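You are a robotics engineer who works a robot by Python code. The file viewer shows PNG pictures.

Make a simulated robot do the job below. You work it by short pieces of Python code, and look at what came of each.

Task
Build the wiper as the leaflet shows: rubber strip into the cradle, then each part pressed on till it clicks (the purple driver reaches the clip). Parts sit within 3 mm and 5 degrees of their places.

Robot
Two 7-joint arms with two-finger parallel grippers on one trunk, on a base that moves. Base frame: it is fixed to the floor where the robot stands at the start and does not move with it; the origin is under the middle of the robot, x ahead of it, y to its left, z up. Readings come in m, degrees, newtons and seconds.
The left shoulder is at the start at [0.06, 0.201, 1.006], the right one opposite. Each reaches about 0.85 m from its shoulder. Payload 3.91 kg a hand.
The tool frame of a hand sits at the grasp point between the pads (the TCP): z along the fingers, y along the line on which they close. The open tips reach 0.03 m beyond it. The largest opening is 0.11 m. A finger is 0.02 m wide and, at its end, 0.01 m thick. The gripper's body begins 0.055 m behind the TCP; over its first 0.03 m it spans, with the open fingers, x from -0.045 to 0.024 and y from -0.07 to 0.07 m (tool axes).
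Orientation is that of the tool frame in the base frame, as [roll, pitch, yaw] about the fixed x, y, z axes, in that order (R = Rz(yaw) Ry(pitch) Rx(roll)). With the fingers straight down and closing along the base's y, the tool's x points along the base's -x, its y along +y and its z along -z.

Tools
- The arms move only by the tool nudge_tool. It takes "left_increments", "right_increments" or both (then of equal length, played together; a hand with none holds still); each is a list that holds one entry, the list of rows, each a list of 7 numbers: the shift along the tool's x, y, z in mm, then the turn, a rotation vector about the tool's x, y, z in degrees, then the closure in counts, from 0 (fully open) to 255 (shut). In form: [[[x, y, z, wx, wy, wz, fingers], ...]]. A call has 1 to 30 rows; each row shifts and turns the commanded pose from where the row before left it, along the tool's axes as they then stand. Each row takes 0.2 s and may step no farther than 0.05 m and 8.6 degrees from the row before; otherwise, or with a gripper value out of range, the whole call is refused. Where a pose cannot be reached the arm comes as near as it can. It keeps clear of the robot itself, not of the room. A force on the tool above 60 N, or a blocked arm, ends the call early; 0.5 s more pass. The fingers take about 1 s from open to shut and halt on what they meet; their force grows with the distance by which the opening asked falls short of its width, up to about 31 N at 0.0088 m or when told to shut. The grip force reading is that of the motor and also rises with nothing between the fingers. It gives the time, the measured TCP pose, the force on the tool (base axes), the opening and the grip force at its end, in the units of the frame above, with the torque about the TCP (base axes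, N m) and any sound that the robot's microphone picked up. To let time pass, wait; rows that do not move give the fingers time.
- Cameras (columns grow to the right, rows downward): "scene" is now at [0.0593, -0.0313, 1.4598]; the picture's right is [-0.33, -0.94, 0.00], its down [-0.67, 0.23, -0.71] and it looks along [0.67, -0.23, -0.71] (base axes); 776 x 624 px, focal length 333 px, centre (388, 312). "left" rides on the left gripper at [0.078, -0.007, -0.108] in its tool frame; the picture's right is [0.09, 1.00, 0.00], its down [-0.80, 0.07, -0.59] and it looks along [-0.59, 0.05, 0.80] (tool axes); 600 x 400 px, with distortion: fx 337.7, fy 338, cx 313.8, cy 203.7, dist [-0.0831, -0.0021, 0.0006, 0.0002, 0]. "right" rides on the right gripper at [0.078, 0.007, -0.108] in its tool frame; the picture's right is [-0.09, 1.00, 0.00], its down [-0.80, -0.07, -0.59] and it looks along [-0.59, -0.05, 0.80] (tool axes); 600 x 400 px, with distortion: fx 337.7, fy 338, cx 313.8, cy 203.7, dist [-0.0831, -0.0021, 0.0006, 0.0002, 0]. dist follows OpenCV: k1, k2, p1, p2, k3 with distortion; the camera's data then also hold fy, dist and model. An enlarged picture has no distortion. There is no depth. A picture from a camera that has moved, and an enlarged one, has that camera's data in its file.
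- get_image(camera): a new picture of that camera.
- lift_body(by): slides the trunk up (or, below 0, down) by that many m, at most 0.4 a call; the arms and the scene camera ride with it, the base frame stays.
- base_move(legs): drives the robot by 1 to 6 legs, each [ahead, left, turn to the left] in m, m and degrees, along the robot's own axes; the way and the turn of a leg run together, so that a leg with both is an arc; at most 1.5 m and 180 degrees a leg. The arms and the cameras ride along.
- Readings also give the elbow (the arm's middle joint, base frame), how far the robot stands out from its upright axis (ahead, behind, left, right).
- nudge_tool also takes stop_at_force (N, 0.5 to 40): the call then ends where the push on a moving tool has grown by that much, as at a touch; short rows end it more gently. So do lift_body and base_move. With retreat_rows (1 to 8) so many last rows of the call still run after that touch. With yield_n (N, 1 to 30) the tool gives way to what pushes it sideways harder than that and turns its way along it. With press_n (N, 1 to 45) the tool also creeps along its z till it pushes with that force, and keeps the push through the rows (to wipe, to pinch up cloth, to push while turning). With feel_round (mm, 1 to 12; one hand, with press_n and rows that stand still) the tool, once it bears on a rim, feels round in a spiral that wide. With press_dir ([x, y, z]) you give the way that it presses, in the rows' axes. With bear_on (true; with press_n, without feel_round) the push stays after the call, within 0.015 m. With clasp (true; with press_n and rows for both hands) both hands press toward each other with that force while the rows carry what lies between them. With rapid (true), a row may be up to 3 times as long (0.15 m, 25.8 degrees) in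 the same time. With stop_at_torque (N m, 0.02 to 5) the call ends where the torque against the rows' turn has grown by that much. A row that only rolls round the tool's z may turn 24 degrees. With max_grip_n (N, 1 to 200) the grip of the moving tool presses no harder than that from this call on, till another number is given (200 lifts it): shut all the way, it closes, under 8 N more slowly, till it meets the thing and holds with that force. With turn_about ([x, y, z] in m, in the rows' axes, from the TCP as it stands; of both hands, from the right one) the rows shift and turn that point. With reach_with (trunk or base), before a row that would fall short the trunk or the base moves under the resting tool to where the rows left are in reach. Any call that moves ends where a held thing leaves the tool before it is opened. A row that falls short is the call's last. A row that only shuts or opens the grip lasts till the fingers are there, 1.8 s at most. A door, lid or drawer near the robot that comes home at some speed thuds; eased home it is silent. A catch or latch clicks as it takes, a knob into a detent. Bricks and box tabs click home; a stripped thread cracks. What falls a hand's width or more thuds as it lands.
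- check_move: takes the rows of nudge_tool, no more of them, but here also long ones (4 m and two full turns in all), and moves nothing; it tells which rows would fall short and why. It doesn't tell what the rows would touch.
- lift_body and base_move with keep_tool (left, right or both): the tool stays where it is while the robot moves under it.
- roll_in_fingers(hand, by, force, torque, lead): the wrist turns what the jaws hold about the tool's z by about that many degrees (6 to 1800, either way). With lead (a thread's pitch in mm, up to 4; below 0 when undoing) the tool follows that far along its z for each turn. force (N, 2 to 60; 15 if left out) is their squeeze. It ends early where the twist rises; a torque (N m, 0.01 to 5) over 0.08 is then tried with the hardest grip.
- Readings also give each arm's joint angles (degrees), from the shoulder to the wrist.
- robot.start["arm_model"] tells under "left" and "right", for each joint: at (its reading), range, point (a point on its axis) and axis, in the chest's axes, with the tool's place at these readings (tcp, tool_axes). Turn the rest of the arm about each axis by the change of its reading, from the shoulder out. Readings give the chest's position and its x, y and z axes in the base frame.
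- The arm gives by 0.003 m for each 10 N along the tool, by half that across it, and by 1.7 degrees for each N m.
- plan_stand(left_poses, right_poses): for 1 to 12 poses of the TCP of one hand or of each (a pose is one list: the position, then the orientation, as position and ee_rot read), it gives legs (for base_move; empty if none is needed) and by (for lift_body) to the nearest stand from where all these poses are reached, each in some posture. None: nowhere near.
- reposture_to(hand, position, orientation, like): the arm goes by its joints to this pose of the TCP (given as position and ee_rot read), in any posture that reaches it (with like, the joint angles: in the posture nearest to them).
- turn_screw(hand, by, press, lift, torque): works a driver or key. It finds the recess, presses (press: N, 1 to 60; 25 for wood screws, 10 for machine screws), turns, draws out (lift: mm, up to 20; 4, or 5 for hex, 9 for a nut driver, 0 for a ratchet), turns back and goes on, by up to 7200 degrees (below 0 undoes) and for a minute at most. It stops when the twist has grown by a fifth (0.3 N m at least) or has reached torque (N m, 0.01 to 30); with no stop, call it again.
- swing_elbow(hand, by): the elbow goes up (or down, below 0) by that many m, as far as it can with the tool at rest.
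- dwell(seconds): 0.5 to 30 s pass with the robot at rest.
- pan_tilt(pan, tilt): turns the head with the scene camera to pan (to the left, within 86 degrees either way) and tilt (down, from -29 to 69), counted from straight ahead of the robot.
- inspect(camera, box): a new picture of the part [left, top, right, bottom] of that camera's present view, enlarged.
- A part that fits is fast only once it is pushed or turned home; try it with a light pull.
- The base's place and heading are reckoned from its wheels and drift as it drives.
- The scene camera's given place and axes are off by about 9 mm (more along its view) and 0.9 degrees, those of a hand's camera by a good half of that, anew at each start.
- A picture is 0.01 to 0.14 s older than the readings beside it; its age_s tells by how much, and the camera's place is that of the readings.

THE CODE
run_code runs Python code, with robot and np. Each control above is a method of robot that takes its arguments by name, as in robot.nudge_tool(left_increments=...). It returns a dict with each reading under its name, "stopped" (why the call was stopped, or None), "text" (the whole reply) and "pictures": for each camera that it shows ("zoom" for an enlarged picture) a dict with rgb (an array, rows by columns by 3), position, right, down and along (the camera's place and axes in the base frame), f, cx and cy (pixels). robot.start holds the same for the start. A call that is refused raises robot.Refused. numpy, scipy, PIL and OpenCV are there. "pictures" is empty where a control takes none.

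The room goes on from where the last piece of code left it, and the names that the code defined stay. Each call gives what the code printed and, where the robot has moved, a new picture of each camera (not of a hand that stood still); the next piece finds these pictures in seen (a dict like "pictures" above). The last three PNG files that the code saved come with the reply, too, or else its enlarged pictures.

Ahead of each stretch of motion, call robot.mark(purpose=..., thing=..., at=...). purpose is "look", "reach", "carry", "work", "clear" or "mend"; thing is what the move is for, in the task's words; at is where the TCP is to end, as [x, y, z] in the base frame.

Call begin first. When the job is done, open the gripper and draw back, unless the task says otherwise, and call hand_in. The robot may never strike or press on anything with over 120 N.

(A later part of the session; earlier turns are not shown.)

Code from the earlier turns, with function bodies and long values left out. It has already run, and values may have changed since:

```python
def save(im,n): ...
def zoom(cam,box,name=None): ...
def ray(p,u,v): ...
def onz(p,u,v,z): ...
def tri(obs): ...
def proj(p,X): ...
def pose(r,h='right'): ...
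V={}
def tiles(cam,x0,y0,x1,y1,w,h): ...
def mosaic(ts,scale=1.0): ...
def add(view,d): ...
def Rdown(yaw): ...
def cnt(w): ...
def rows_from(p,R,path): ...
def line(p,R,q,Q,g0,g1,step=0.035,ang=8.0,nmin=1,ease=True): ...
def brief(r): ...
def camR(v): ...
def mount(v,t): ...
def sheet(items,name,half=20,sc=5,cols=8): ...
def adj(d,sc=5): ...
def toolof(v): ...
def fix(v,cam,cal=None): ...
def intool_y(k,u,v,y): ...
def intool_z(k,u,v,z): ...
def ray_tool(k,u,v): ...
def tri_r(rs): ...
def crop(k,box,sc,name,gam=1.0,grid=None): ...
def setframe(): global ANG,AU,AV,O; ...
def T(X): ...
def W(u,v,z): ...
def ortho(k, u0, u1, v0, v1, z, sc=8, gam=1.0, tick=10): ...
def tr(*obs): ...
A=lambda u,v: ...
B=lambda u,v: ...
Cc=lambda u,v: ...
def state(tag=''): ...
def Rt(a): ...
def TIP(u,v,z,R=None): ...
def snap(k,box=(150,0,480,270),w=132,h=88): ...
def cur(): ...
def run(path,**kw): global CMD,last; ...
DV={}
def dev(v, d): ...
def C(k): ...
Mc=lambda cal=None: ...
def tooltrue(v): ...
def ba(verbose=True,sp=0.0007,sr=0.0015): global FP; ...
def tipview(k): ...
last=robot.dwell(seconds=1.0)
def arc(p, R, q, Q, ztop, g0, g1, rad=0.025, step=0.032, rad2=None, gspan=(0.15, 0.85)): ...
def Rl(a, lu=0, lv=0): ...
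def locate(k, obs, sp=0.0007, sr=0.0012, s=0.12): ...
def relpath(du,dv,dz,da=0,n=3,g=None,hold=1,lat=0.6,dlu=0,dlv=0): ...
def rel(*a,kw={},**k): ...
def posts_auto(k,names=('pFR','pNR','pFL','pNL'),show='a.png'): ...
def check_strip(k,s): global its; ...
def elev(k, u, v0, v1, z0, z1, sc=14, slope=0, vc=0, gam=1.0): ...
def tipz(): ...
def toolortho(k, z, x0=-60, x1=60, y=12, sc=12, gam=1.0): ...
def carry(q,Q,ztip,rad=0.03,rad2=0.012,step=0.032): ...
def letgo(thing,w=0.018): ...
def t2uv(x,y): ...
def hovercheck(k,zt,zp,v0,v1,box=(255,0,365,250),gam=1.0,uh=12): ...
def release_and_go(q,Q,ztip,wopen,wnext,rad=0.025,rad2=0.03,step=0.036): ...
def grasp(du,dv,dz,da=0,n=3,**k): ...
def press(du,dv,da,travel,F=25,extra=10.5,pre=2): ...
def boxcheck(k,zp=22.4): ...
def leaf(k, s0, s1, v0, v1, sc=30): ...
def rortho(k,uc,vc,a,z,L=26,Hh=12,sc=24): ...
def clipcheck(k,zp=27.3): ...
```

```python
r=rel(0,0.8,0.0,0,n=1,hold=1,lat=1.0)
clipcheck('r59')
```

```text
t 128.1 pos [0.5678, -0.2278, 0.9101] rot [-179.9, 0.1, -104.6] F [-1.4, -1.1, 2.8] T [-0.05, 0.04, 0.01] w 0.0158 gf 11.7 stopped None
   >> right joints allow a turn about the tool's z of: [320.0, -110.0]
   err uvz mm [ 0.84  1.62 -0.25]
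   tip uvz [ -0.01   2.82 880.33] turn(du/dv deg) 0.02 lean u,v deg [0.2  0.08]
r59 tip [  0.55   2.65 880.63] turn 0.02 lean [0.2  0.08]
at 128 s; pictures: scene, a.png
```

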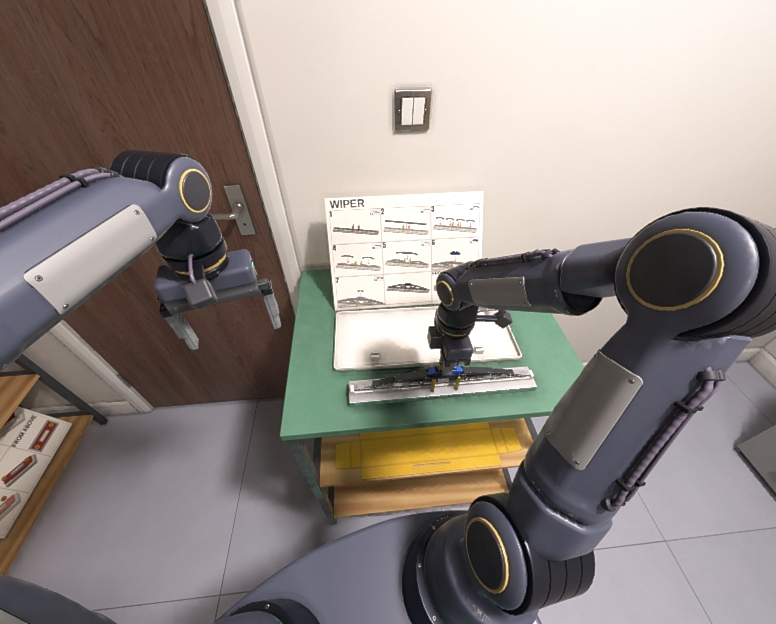

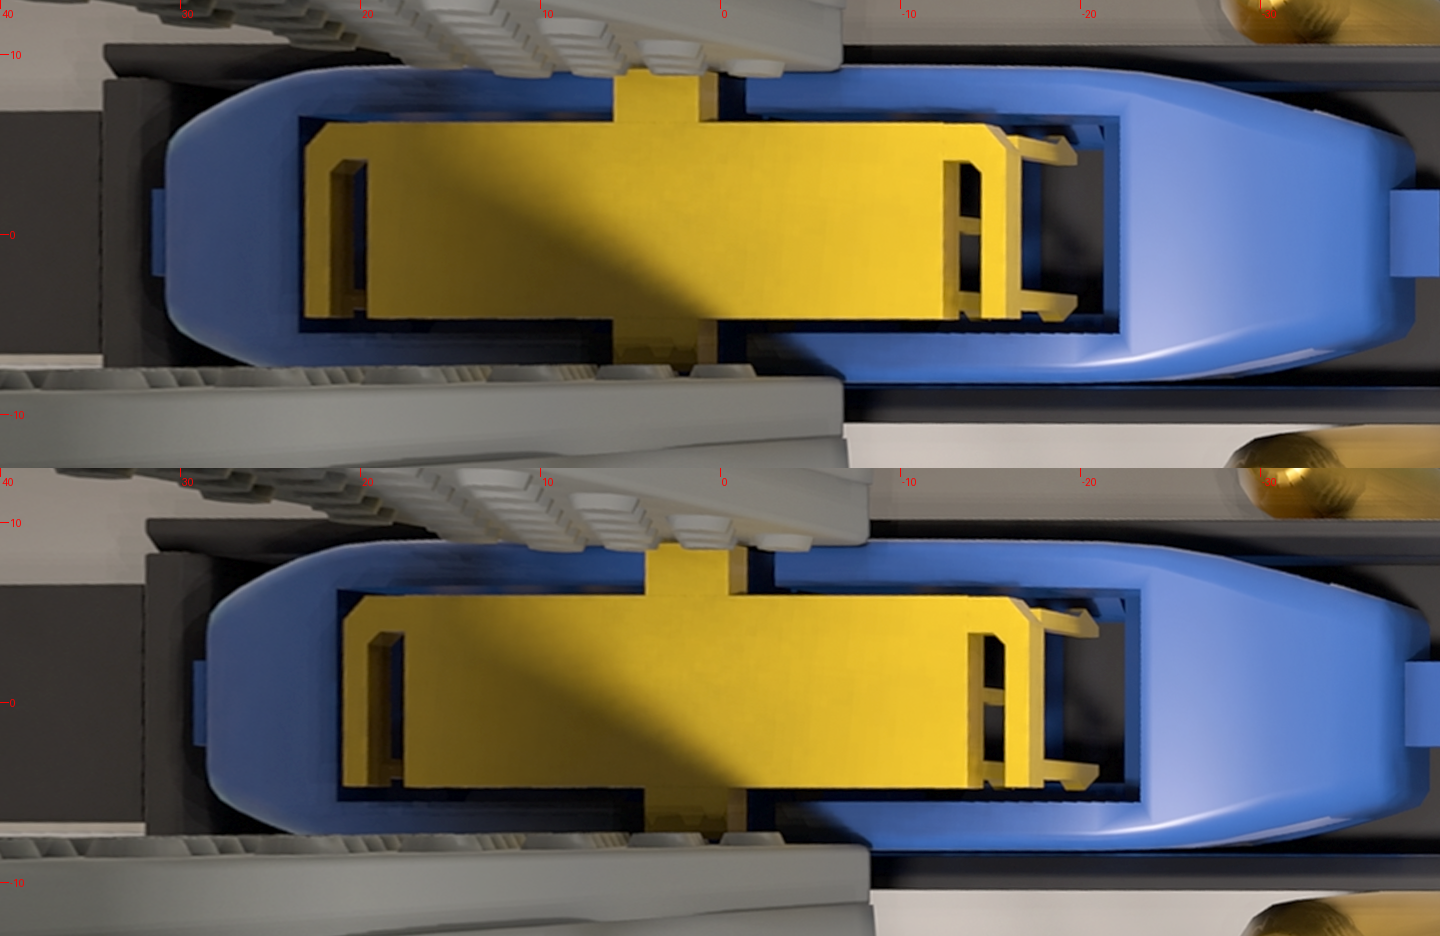

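```python
letgo('yellow clip',0.028)
clipcheck('r60',30)
# driver, from the earlier close view
save(np.hstack([ortho('r28',195,235,-205,-165,887.3,sc=16),ortho('r28',195,235,-205,-165,829,sc=16),ortho('s1',195,235,-205,-165,829,sc=16)]),'b.png')
save(np.hstack([elev('s1',210.5,-205,-165,798,895,sc=10),elev('r28',210.5,-205,-165,798,895,sc=10)]),'c.png')
```

```text
t 128.9 pos [0.5667, -0.2285, 0.9087] rot [-179.9, 0.1, -105.1] F [1.0, 0.4, 0.0] T [-0.01, -0.03, 0.02] w 0.0278 gf 0.0 stopped None
   >> right joints allow a turn about the tool's z of: [320.0, -110.0]
   err uvz mm [ 0.31 -2.02 -1.  ]
   tip uvz [  0.3    0.8  879.33] turn(du/dv deg) 0.19 lean u,v deg [0.01 0.09]
r60 tip [  0.86   0.64 879.63] turn 0.19 lean [0.01 0.09]
at 129 s; pictures: scene, right, a.png, b.png, c.png
```

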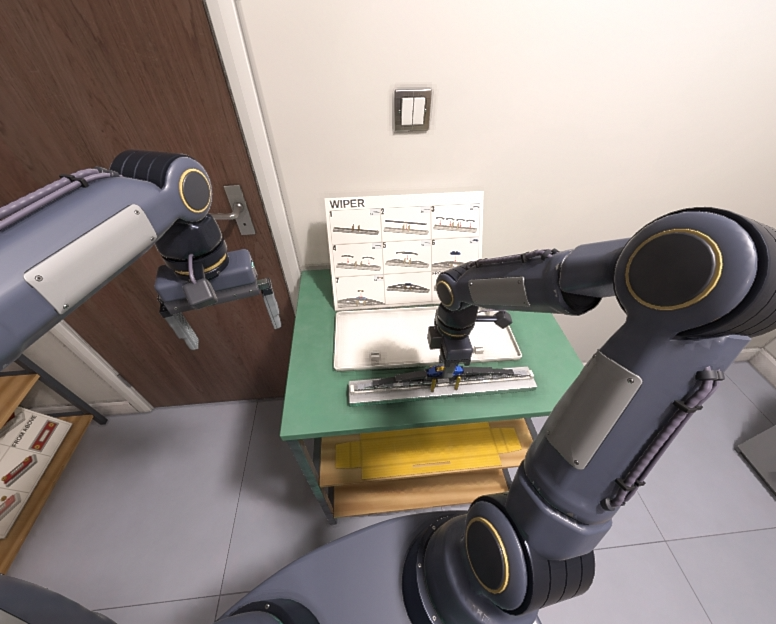

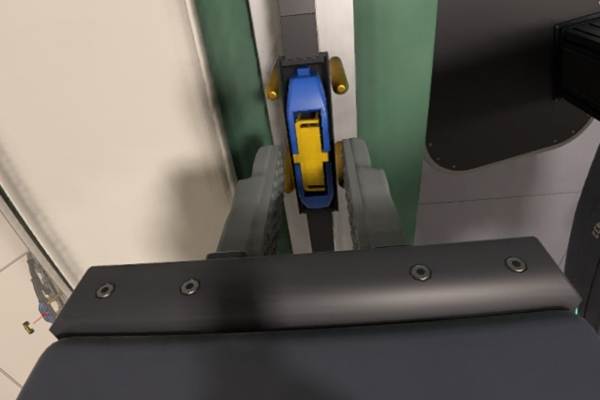

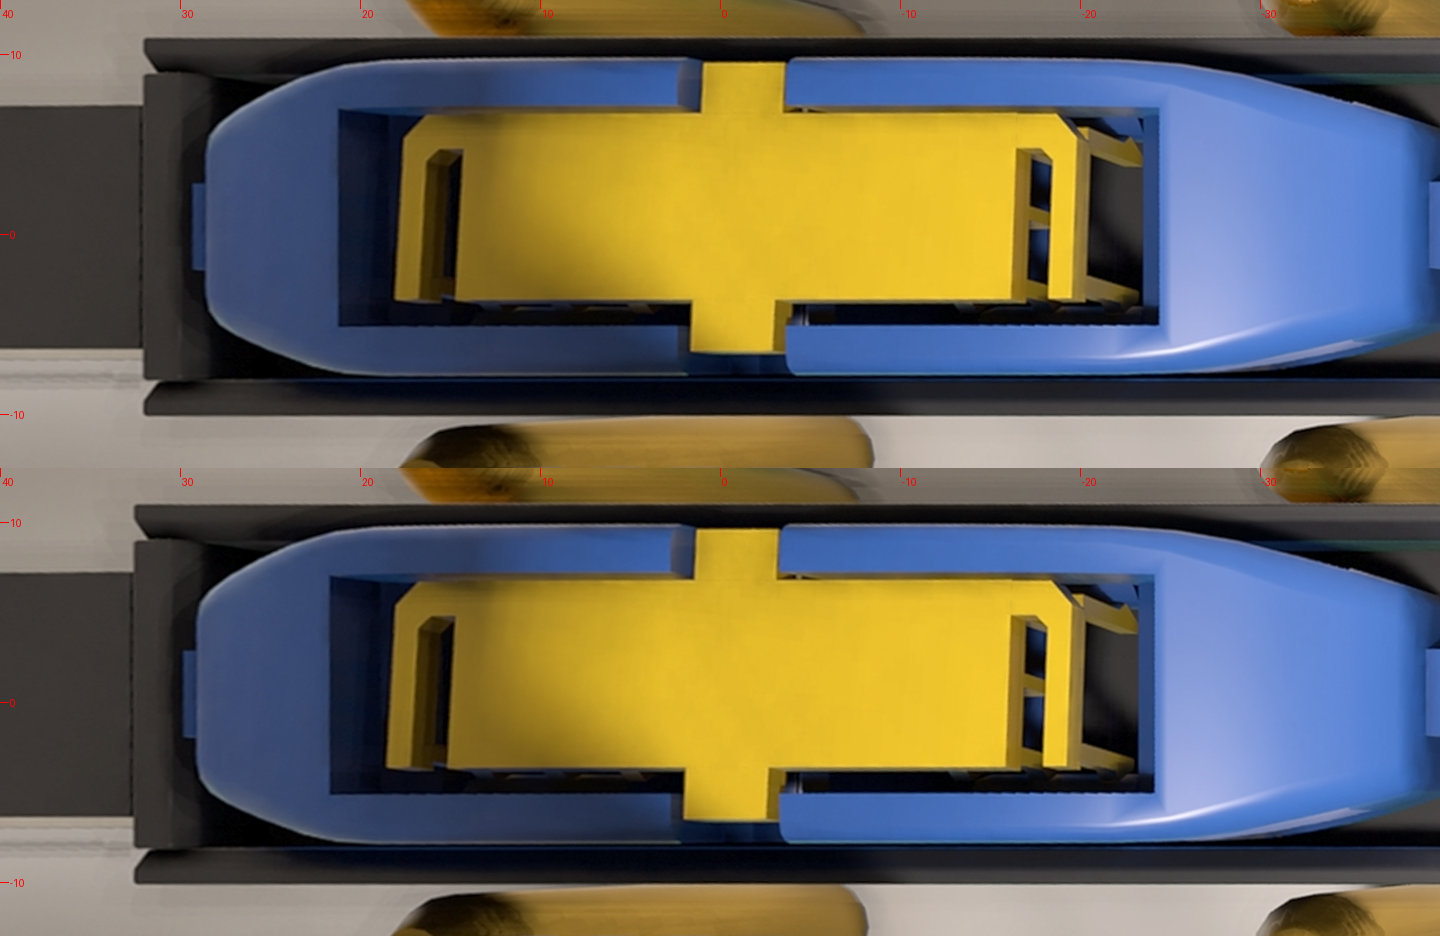

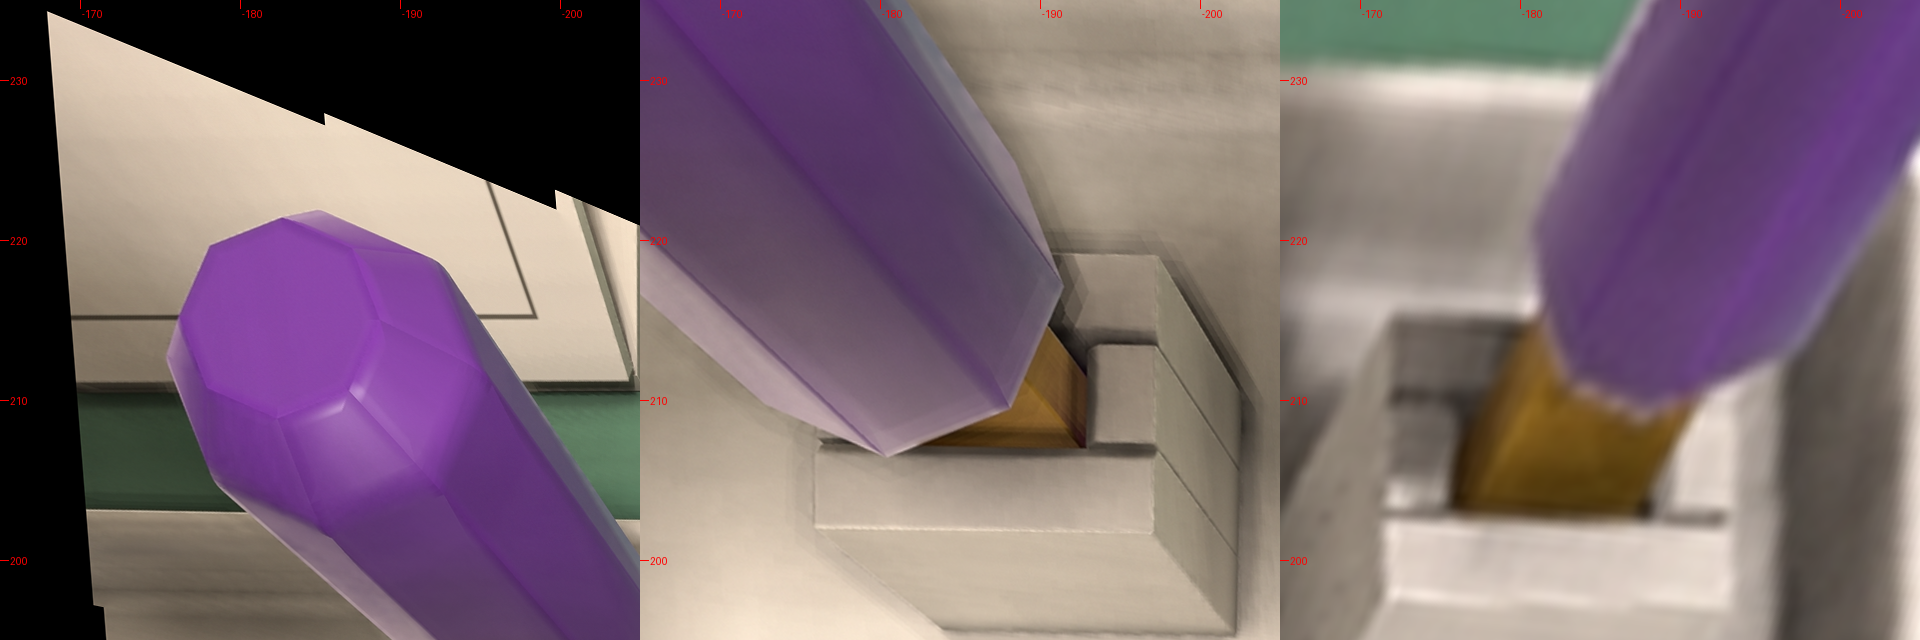

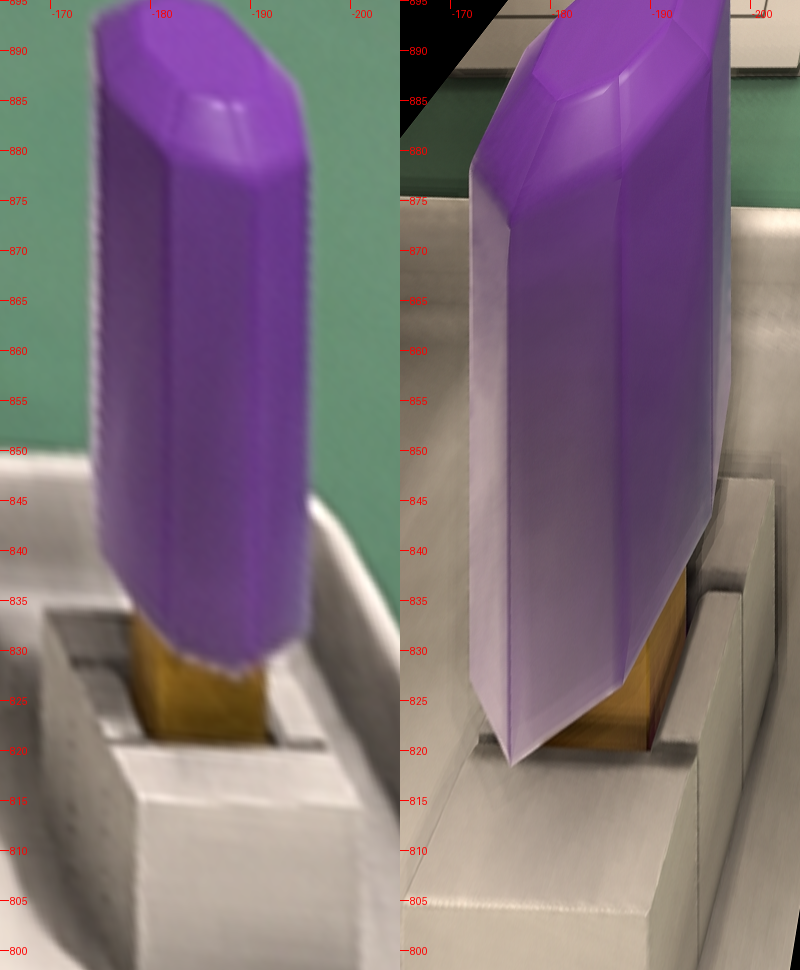

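```python
X,e=tri([(C('s1'),1055,75),(C('r28'),280,717)]);print(T(X),e);DT=T(X)
robot.mark(purpose='reach',thing='purple driver',at=list(TIP(DT[0],DT[1],858)))
p,R=cur();path=arc(p,R,TIP(DT[0],DT[1],899),Rt(-21.2),0.912+0.03,0,0,rad=0.025,rad2=0.013,step=0.038)
path=[(a,b,cnt(0.028) if i<3 else cnt(0.034)) for i,(a,b,c) in enumerate(path)];path.append(path[-1])
r=run(path,max_grip_n=200)
snap('r61',(235,0,390,220),100,67);save(toolortho('r61',41,-25,45,y=22,sc=20),'a.png')
V['s20']=mosaic(tiles('scene',410,345,490,400,128,103));save(V['s20']['rgb'],'b.png')
```

```text
[ 211.8283 -185.2261  890.3604] [np.float64(0.7), np.float64(0.7)]
t 132.0 pos [0.7251, -0.4621, 0.9307] rot [-180.0, -0.3, -83.5] F [-0.1, 0.1, -0.2] T [0.06, 0.0, -0.02] w 0.0336 gf 0.0 stopped None
   >> right joints allow a turn about the tool's z of: [320.0, -60.0]
   err uvz mm [-0.8   1.7   2.84]
   tip uvz [ 211.02 -183.52  901.84] turn(du/dv deg) -21.2 lean u,v deg [ 0.08 -0.1 ]
at 132 s; pictures: scene, right, a.png, b.png
```

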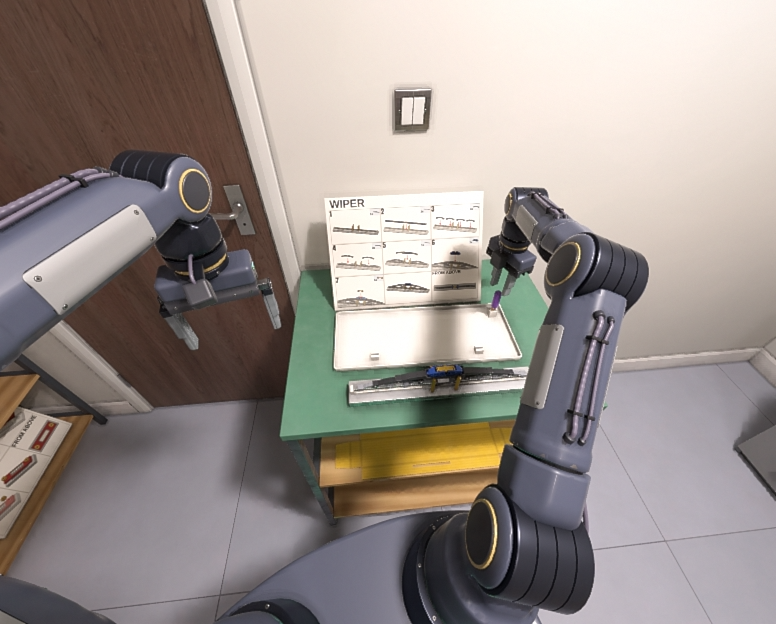

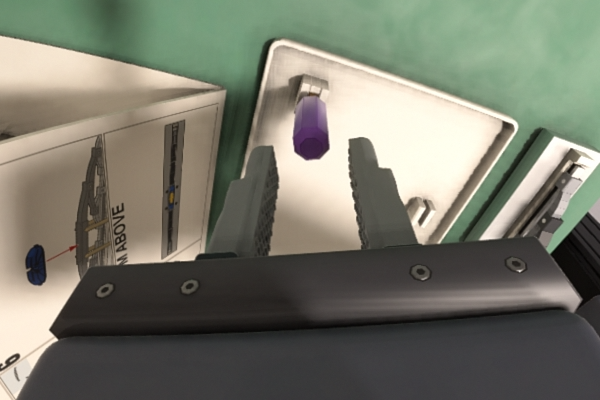

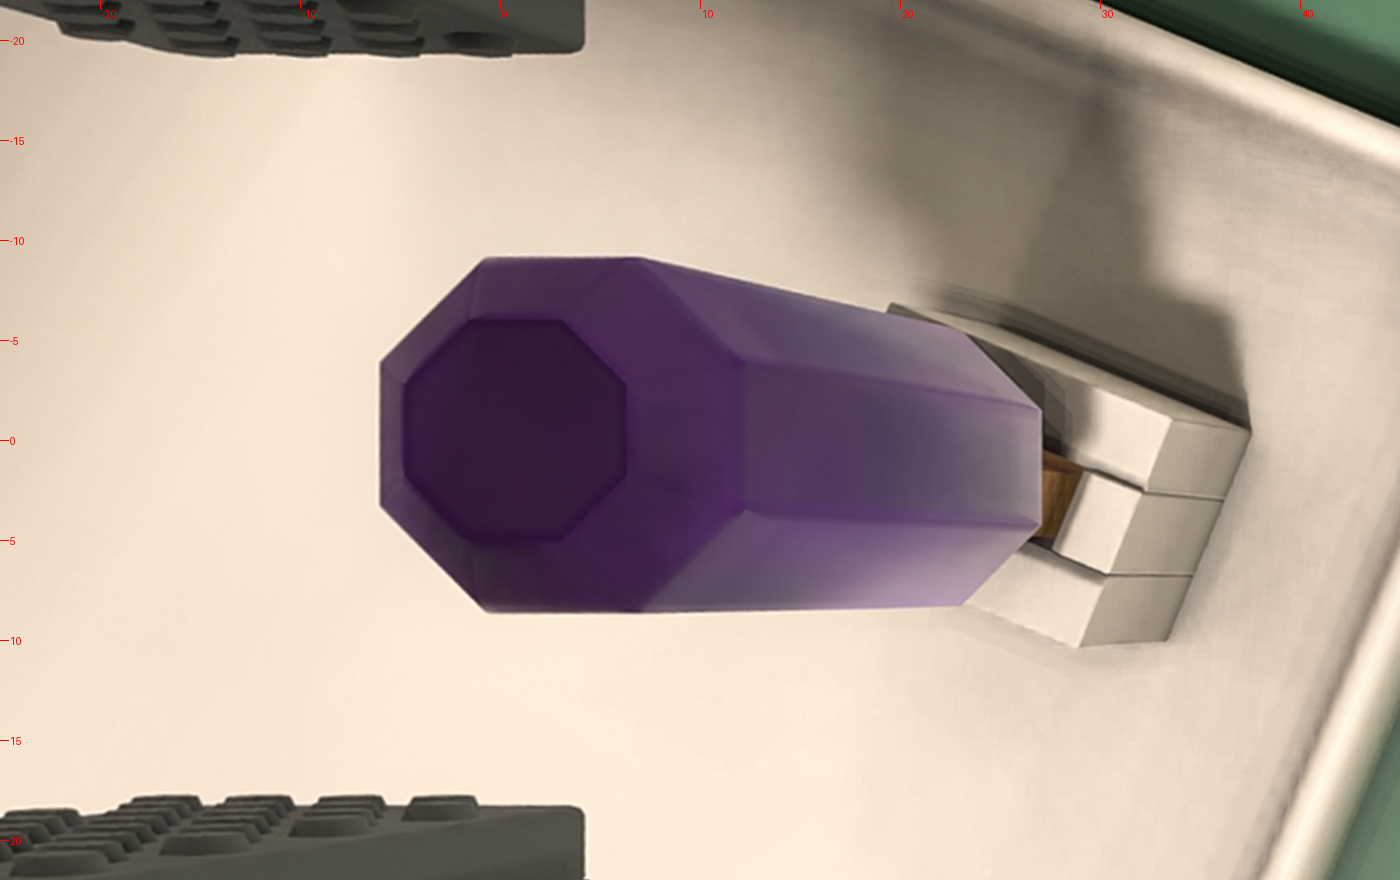

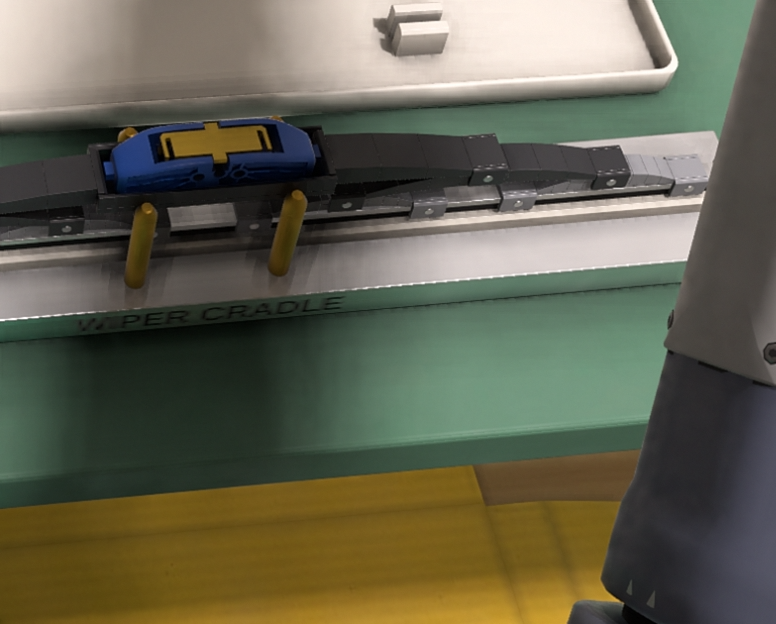

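```python
state()
print(list(V.keys())[-10:])
```

```text
tip uvz [ 211.02 -183.52  901.84] turn(du/dv deg) -21.2 lean u,v deg [ 0.08 -0.1 ]
['s19', 'r54', 'r55', 'r56', 'r57', 'r58', 'r59', 'r60', 'r61', 's20']
at 132 s; pictures: none, as the robot has not moved
```

```python
z=robot.get_image(camera='right')['pictures']['right']
save(z['rgb'],'a.png')
z=robot.get_image(camera='scene')['pictures']['scene']
save(z['rgb'],'b.png')
save(V['r61']['rgb'],'c.png')
```

```text
at 132 s; pictures: a.png, b.png, c.png
```

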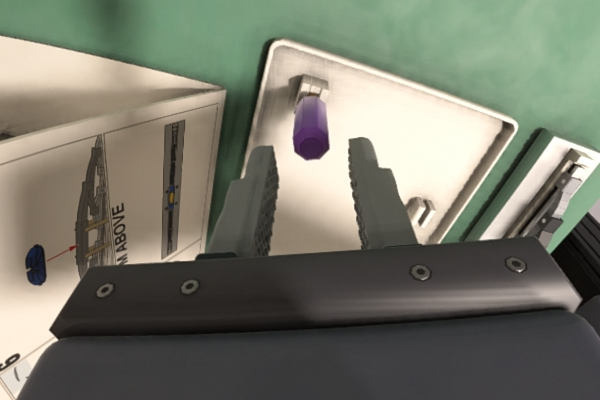

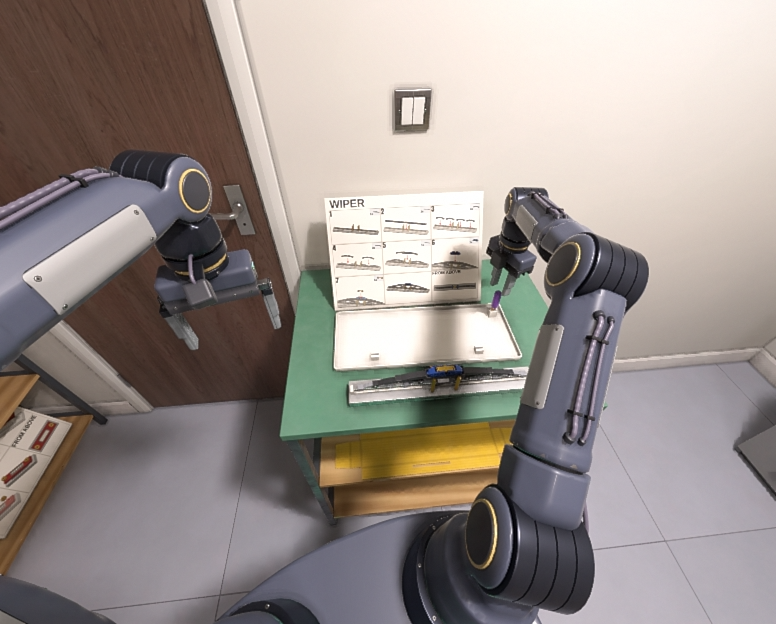

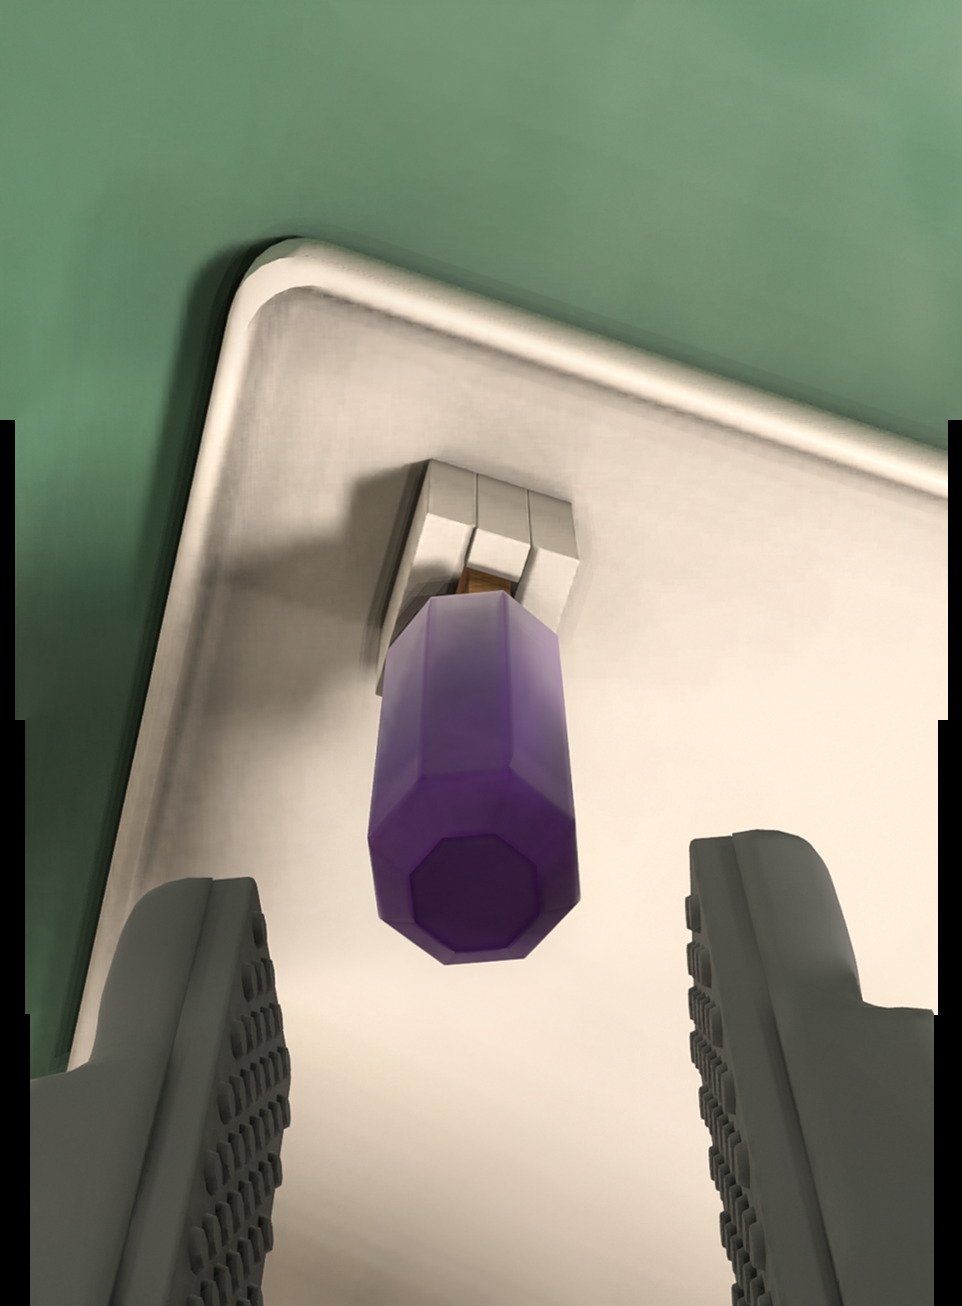

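```python
du,dv=t2uv(0.7,-0.5);print(du,dv)
robot.mark(purpose='reach',thing='purple driver',at=list(TIP(211.0+du,-183.5+dv,856)))
r=grasp(du,dv,-45.5,n=4)
DP=cur();DCMD=CMD;DPOSE=pose(last)
snap('r62',(180,60,450,290),100,67);save(V['r62']['rgb'],'a.png')
```

```text
0.7192576114574832 -0.4718739826676052
t 133.8 pos [0.7255, -0.462, 0.8845] rot [179.9, -0.2, -83.6] F [0.4, -0.9, -0.2] T [0.0, 0.02, 0.01] w 0.0188 gf 31.1 stopped None
   >> right joints allow a turn about the tool's z of: [320.0, -60.0]
   err uvz mm [ 0.26 -0.66 -1.03]
   tip uvz [ 212.01 -184.66  855.31] turn(du/dv deg) -21.14 lean u,v deg [ 0.   -0.14]
at 134 s; pictures: scene, right, a.png
```

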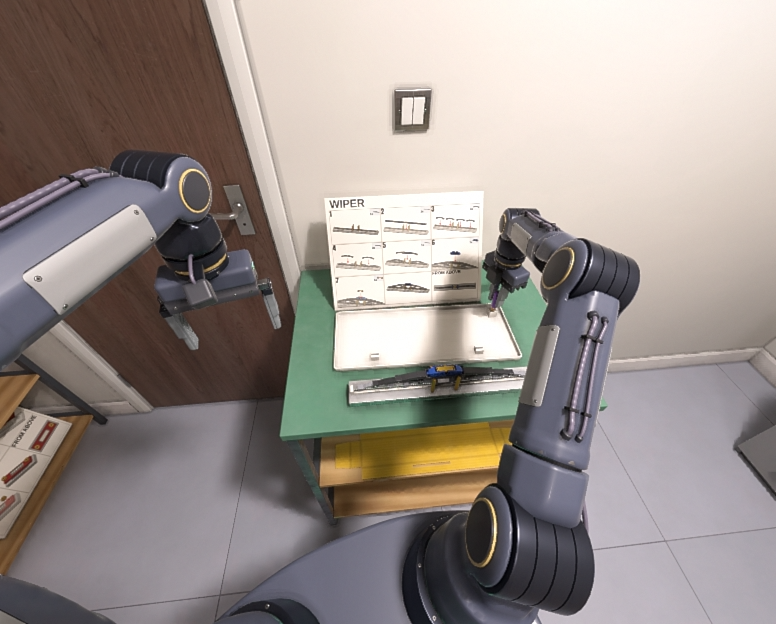

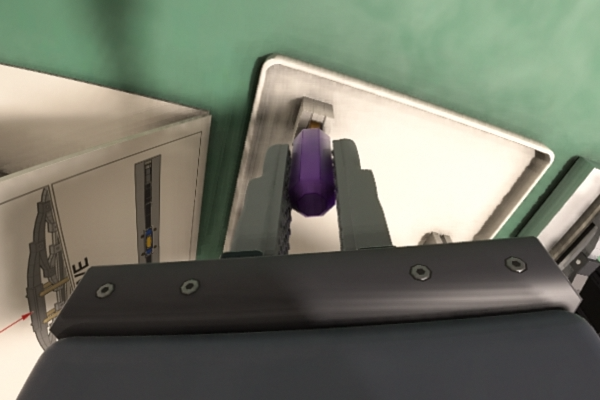

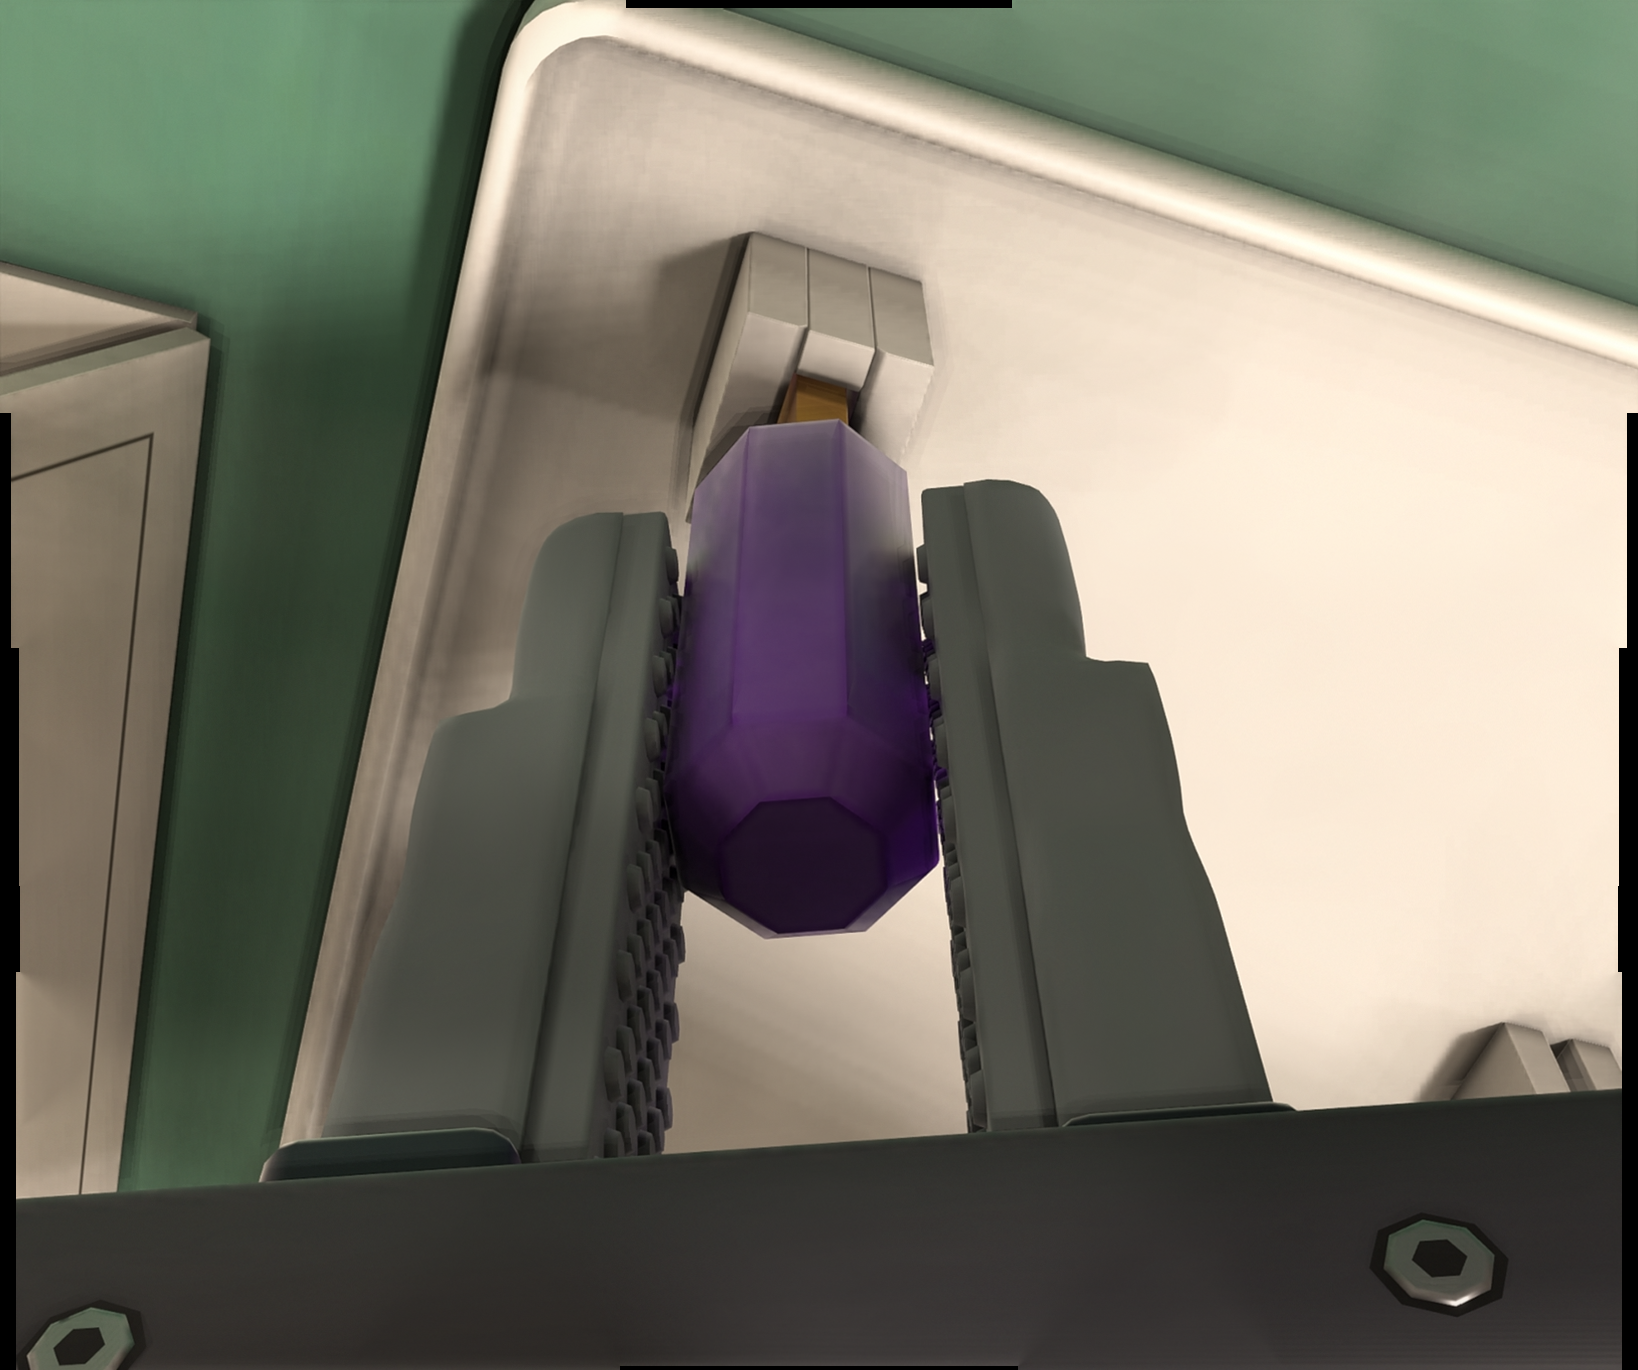

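```python
Q=Rt(-22.5);q=TIP(0.3,0.3,939,Q)
robot.mark(purpose='carry',thing='purple driver',at=list(q))
p,R=cur();path=arc(p,R,q,Q,0.958+0.03,255,255,rad=0.055,rad2=0.015,step=0.032);path+=[path[-1]]
print([T(a+b[:,2]*.03).round(0).tolist() for a,b,c in path])
r=run(path)
snap('r63',(200,30,430,230),100,67);save(V['r63']['rgb'],'a.png')
zoom('scene',[410,315,490,395],'b.png')
```

```text
[[212.0, -185.0, 864.0], [212.0, -185.0, 877.0], [212.0, -185.0, 895.0], [211.0, -184.0, 917.0], [204.0, -178.0, 940.0], [188.0, -163.0, 955.0], [166.0, -145.0, 958.0], [143.0, -125.0, 958.0], [121.0, -105.0, 958.0], [98.0, -85.0, 958.0], [76.0, -66.0, 958.0], [55.0, -48.0, 958.0], [37.0, -32.0, 958.0], [20.0, -17.0, 958.0], [7.0, -5.0, 957.0], [1.0, 0.0, 947.0], [0.0, 0.0, 939.0], [0.0, 0.0, 939.0]]
t 137.6 pos [0.5676, -0.231, 0.9661] rot [-179.8, 0.1, -82.0] F [-0.2, 0.5, 0.6] T [-0.02, -0.04, 0.0] w 0.0188 gf 31.1 stopped None
   >> right joints allow a turn about the tool's z of: [270.0, -80.0]
   err uvz mm [-0.94 -0.12 -1.6 ]
   tip uvz [ -0.64   0.18 937.4 ] turn(du/dv deg) -22.82 lean u,v deg [0.2  0.22]
at 138 s; pictures: scene, right, a.png, b.png
```

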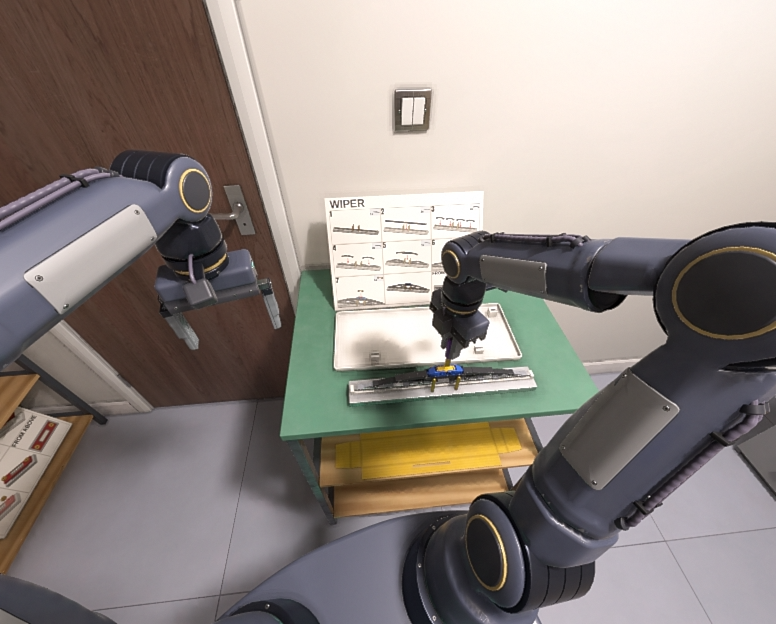

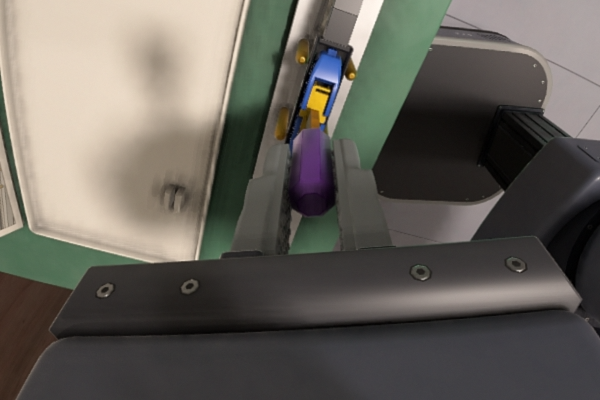

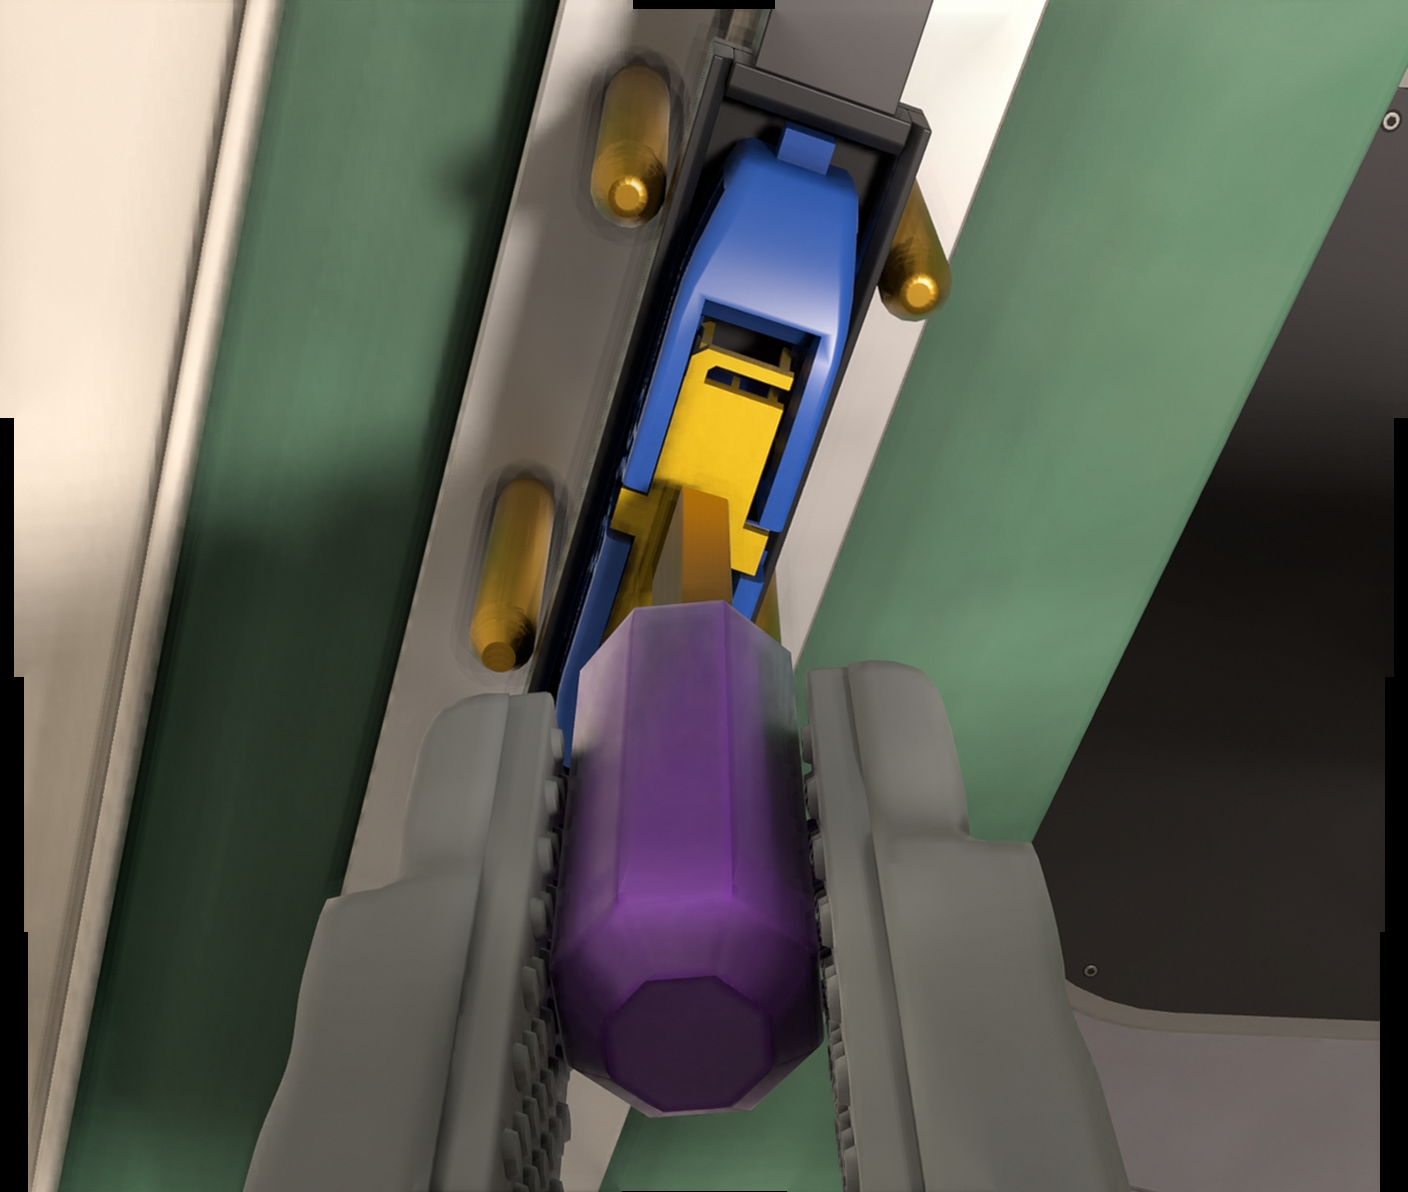

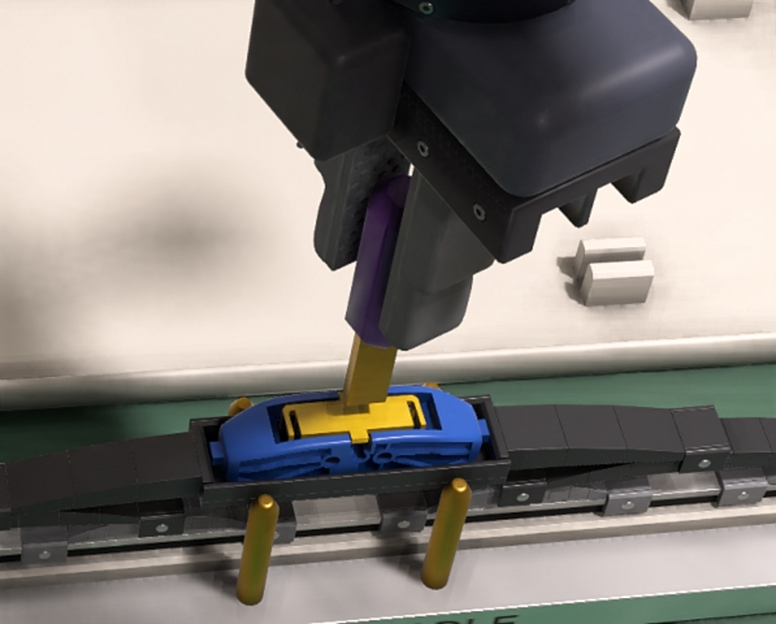

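```python
V['s21']=mosaic(tiles('scene',415,335,480,390,40,32))
print(V['s21']['rgb'].shape)
save(V['s21']['rgb'],'a.png')
c=C('r63')
def hit(k,px,py,z):
    v=C(k);d=v['along']+v['right']*(px-v['cx'])/v['f']+v['down']*(py-v['cy'])/v['f']
    t=(z/1000-v['position'][2])/d[2];return T(v['position']+d*t)
for z in (882,884,886,888,890):
    print(z,hit('r63',682,487,z).round(1),hit('r63',728,497,z).round(1))
save(ortho('r63',-16,16,-36,20,880,sc=22),'b.png')
```

```text
(992, 1176, 3)
882 [  1.5  -3.7 882. ] [ -3.4  -4.1 882. ]
884 [  1.7  -4.4 884. ] [ -3.1  -4.8 884. ]
886 [  1.9  -5.1 886. ] [ -2.8  -5.6 886. ]
888 [  2.2  -5.9 888. ] [ -2.6  -6.3 888. ]
890 [  2.4  -6.6 890. ] [ -2.3  -7.  890. ]
at 138 s; pictures: a.png, b.png
```

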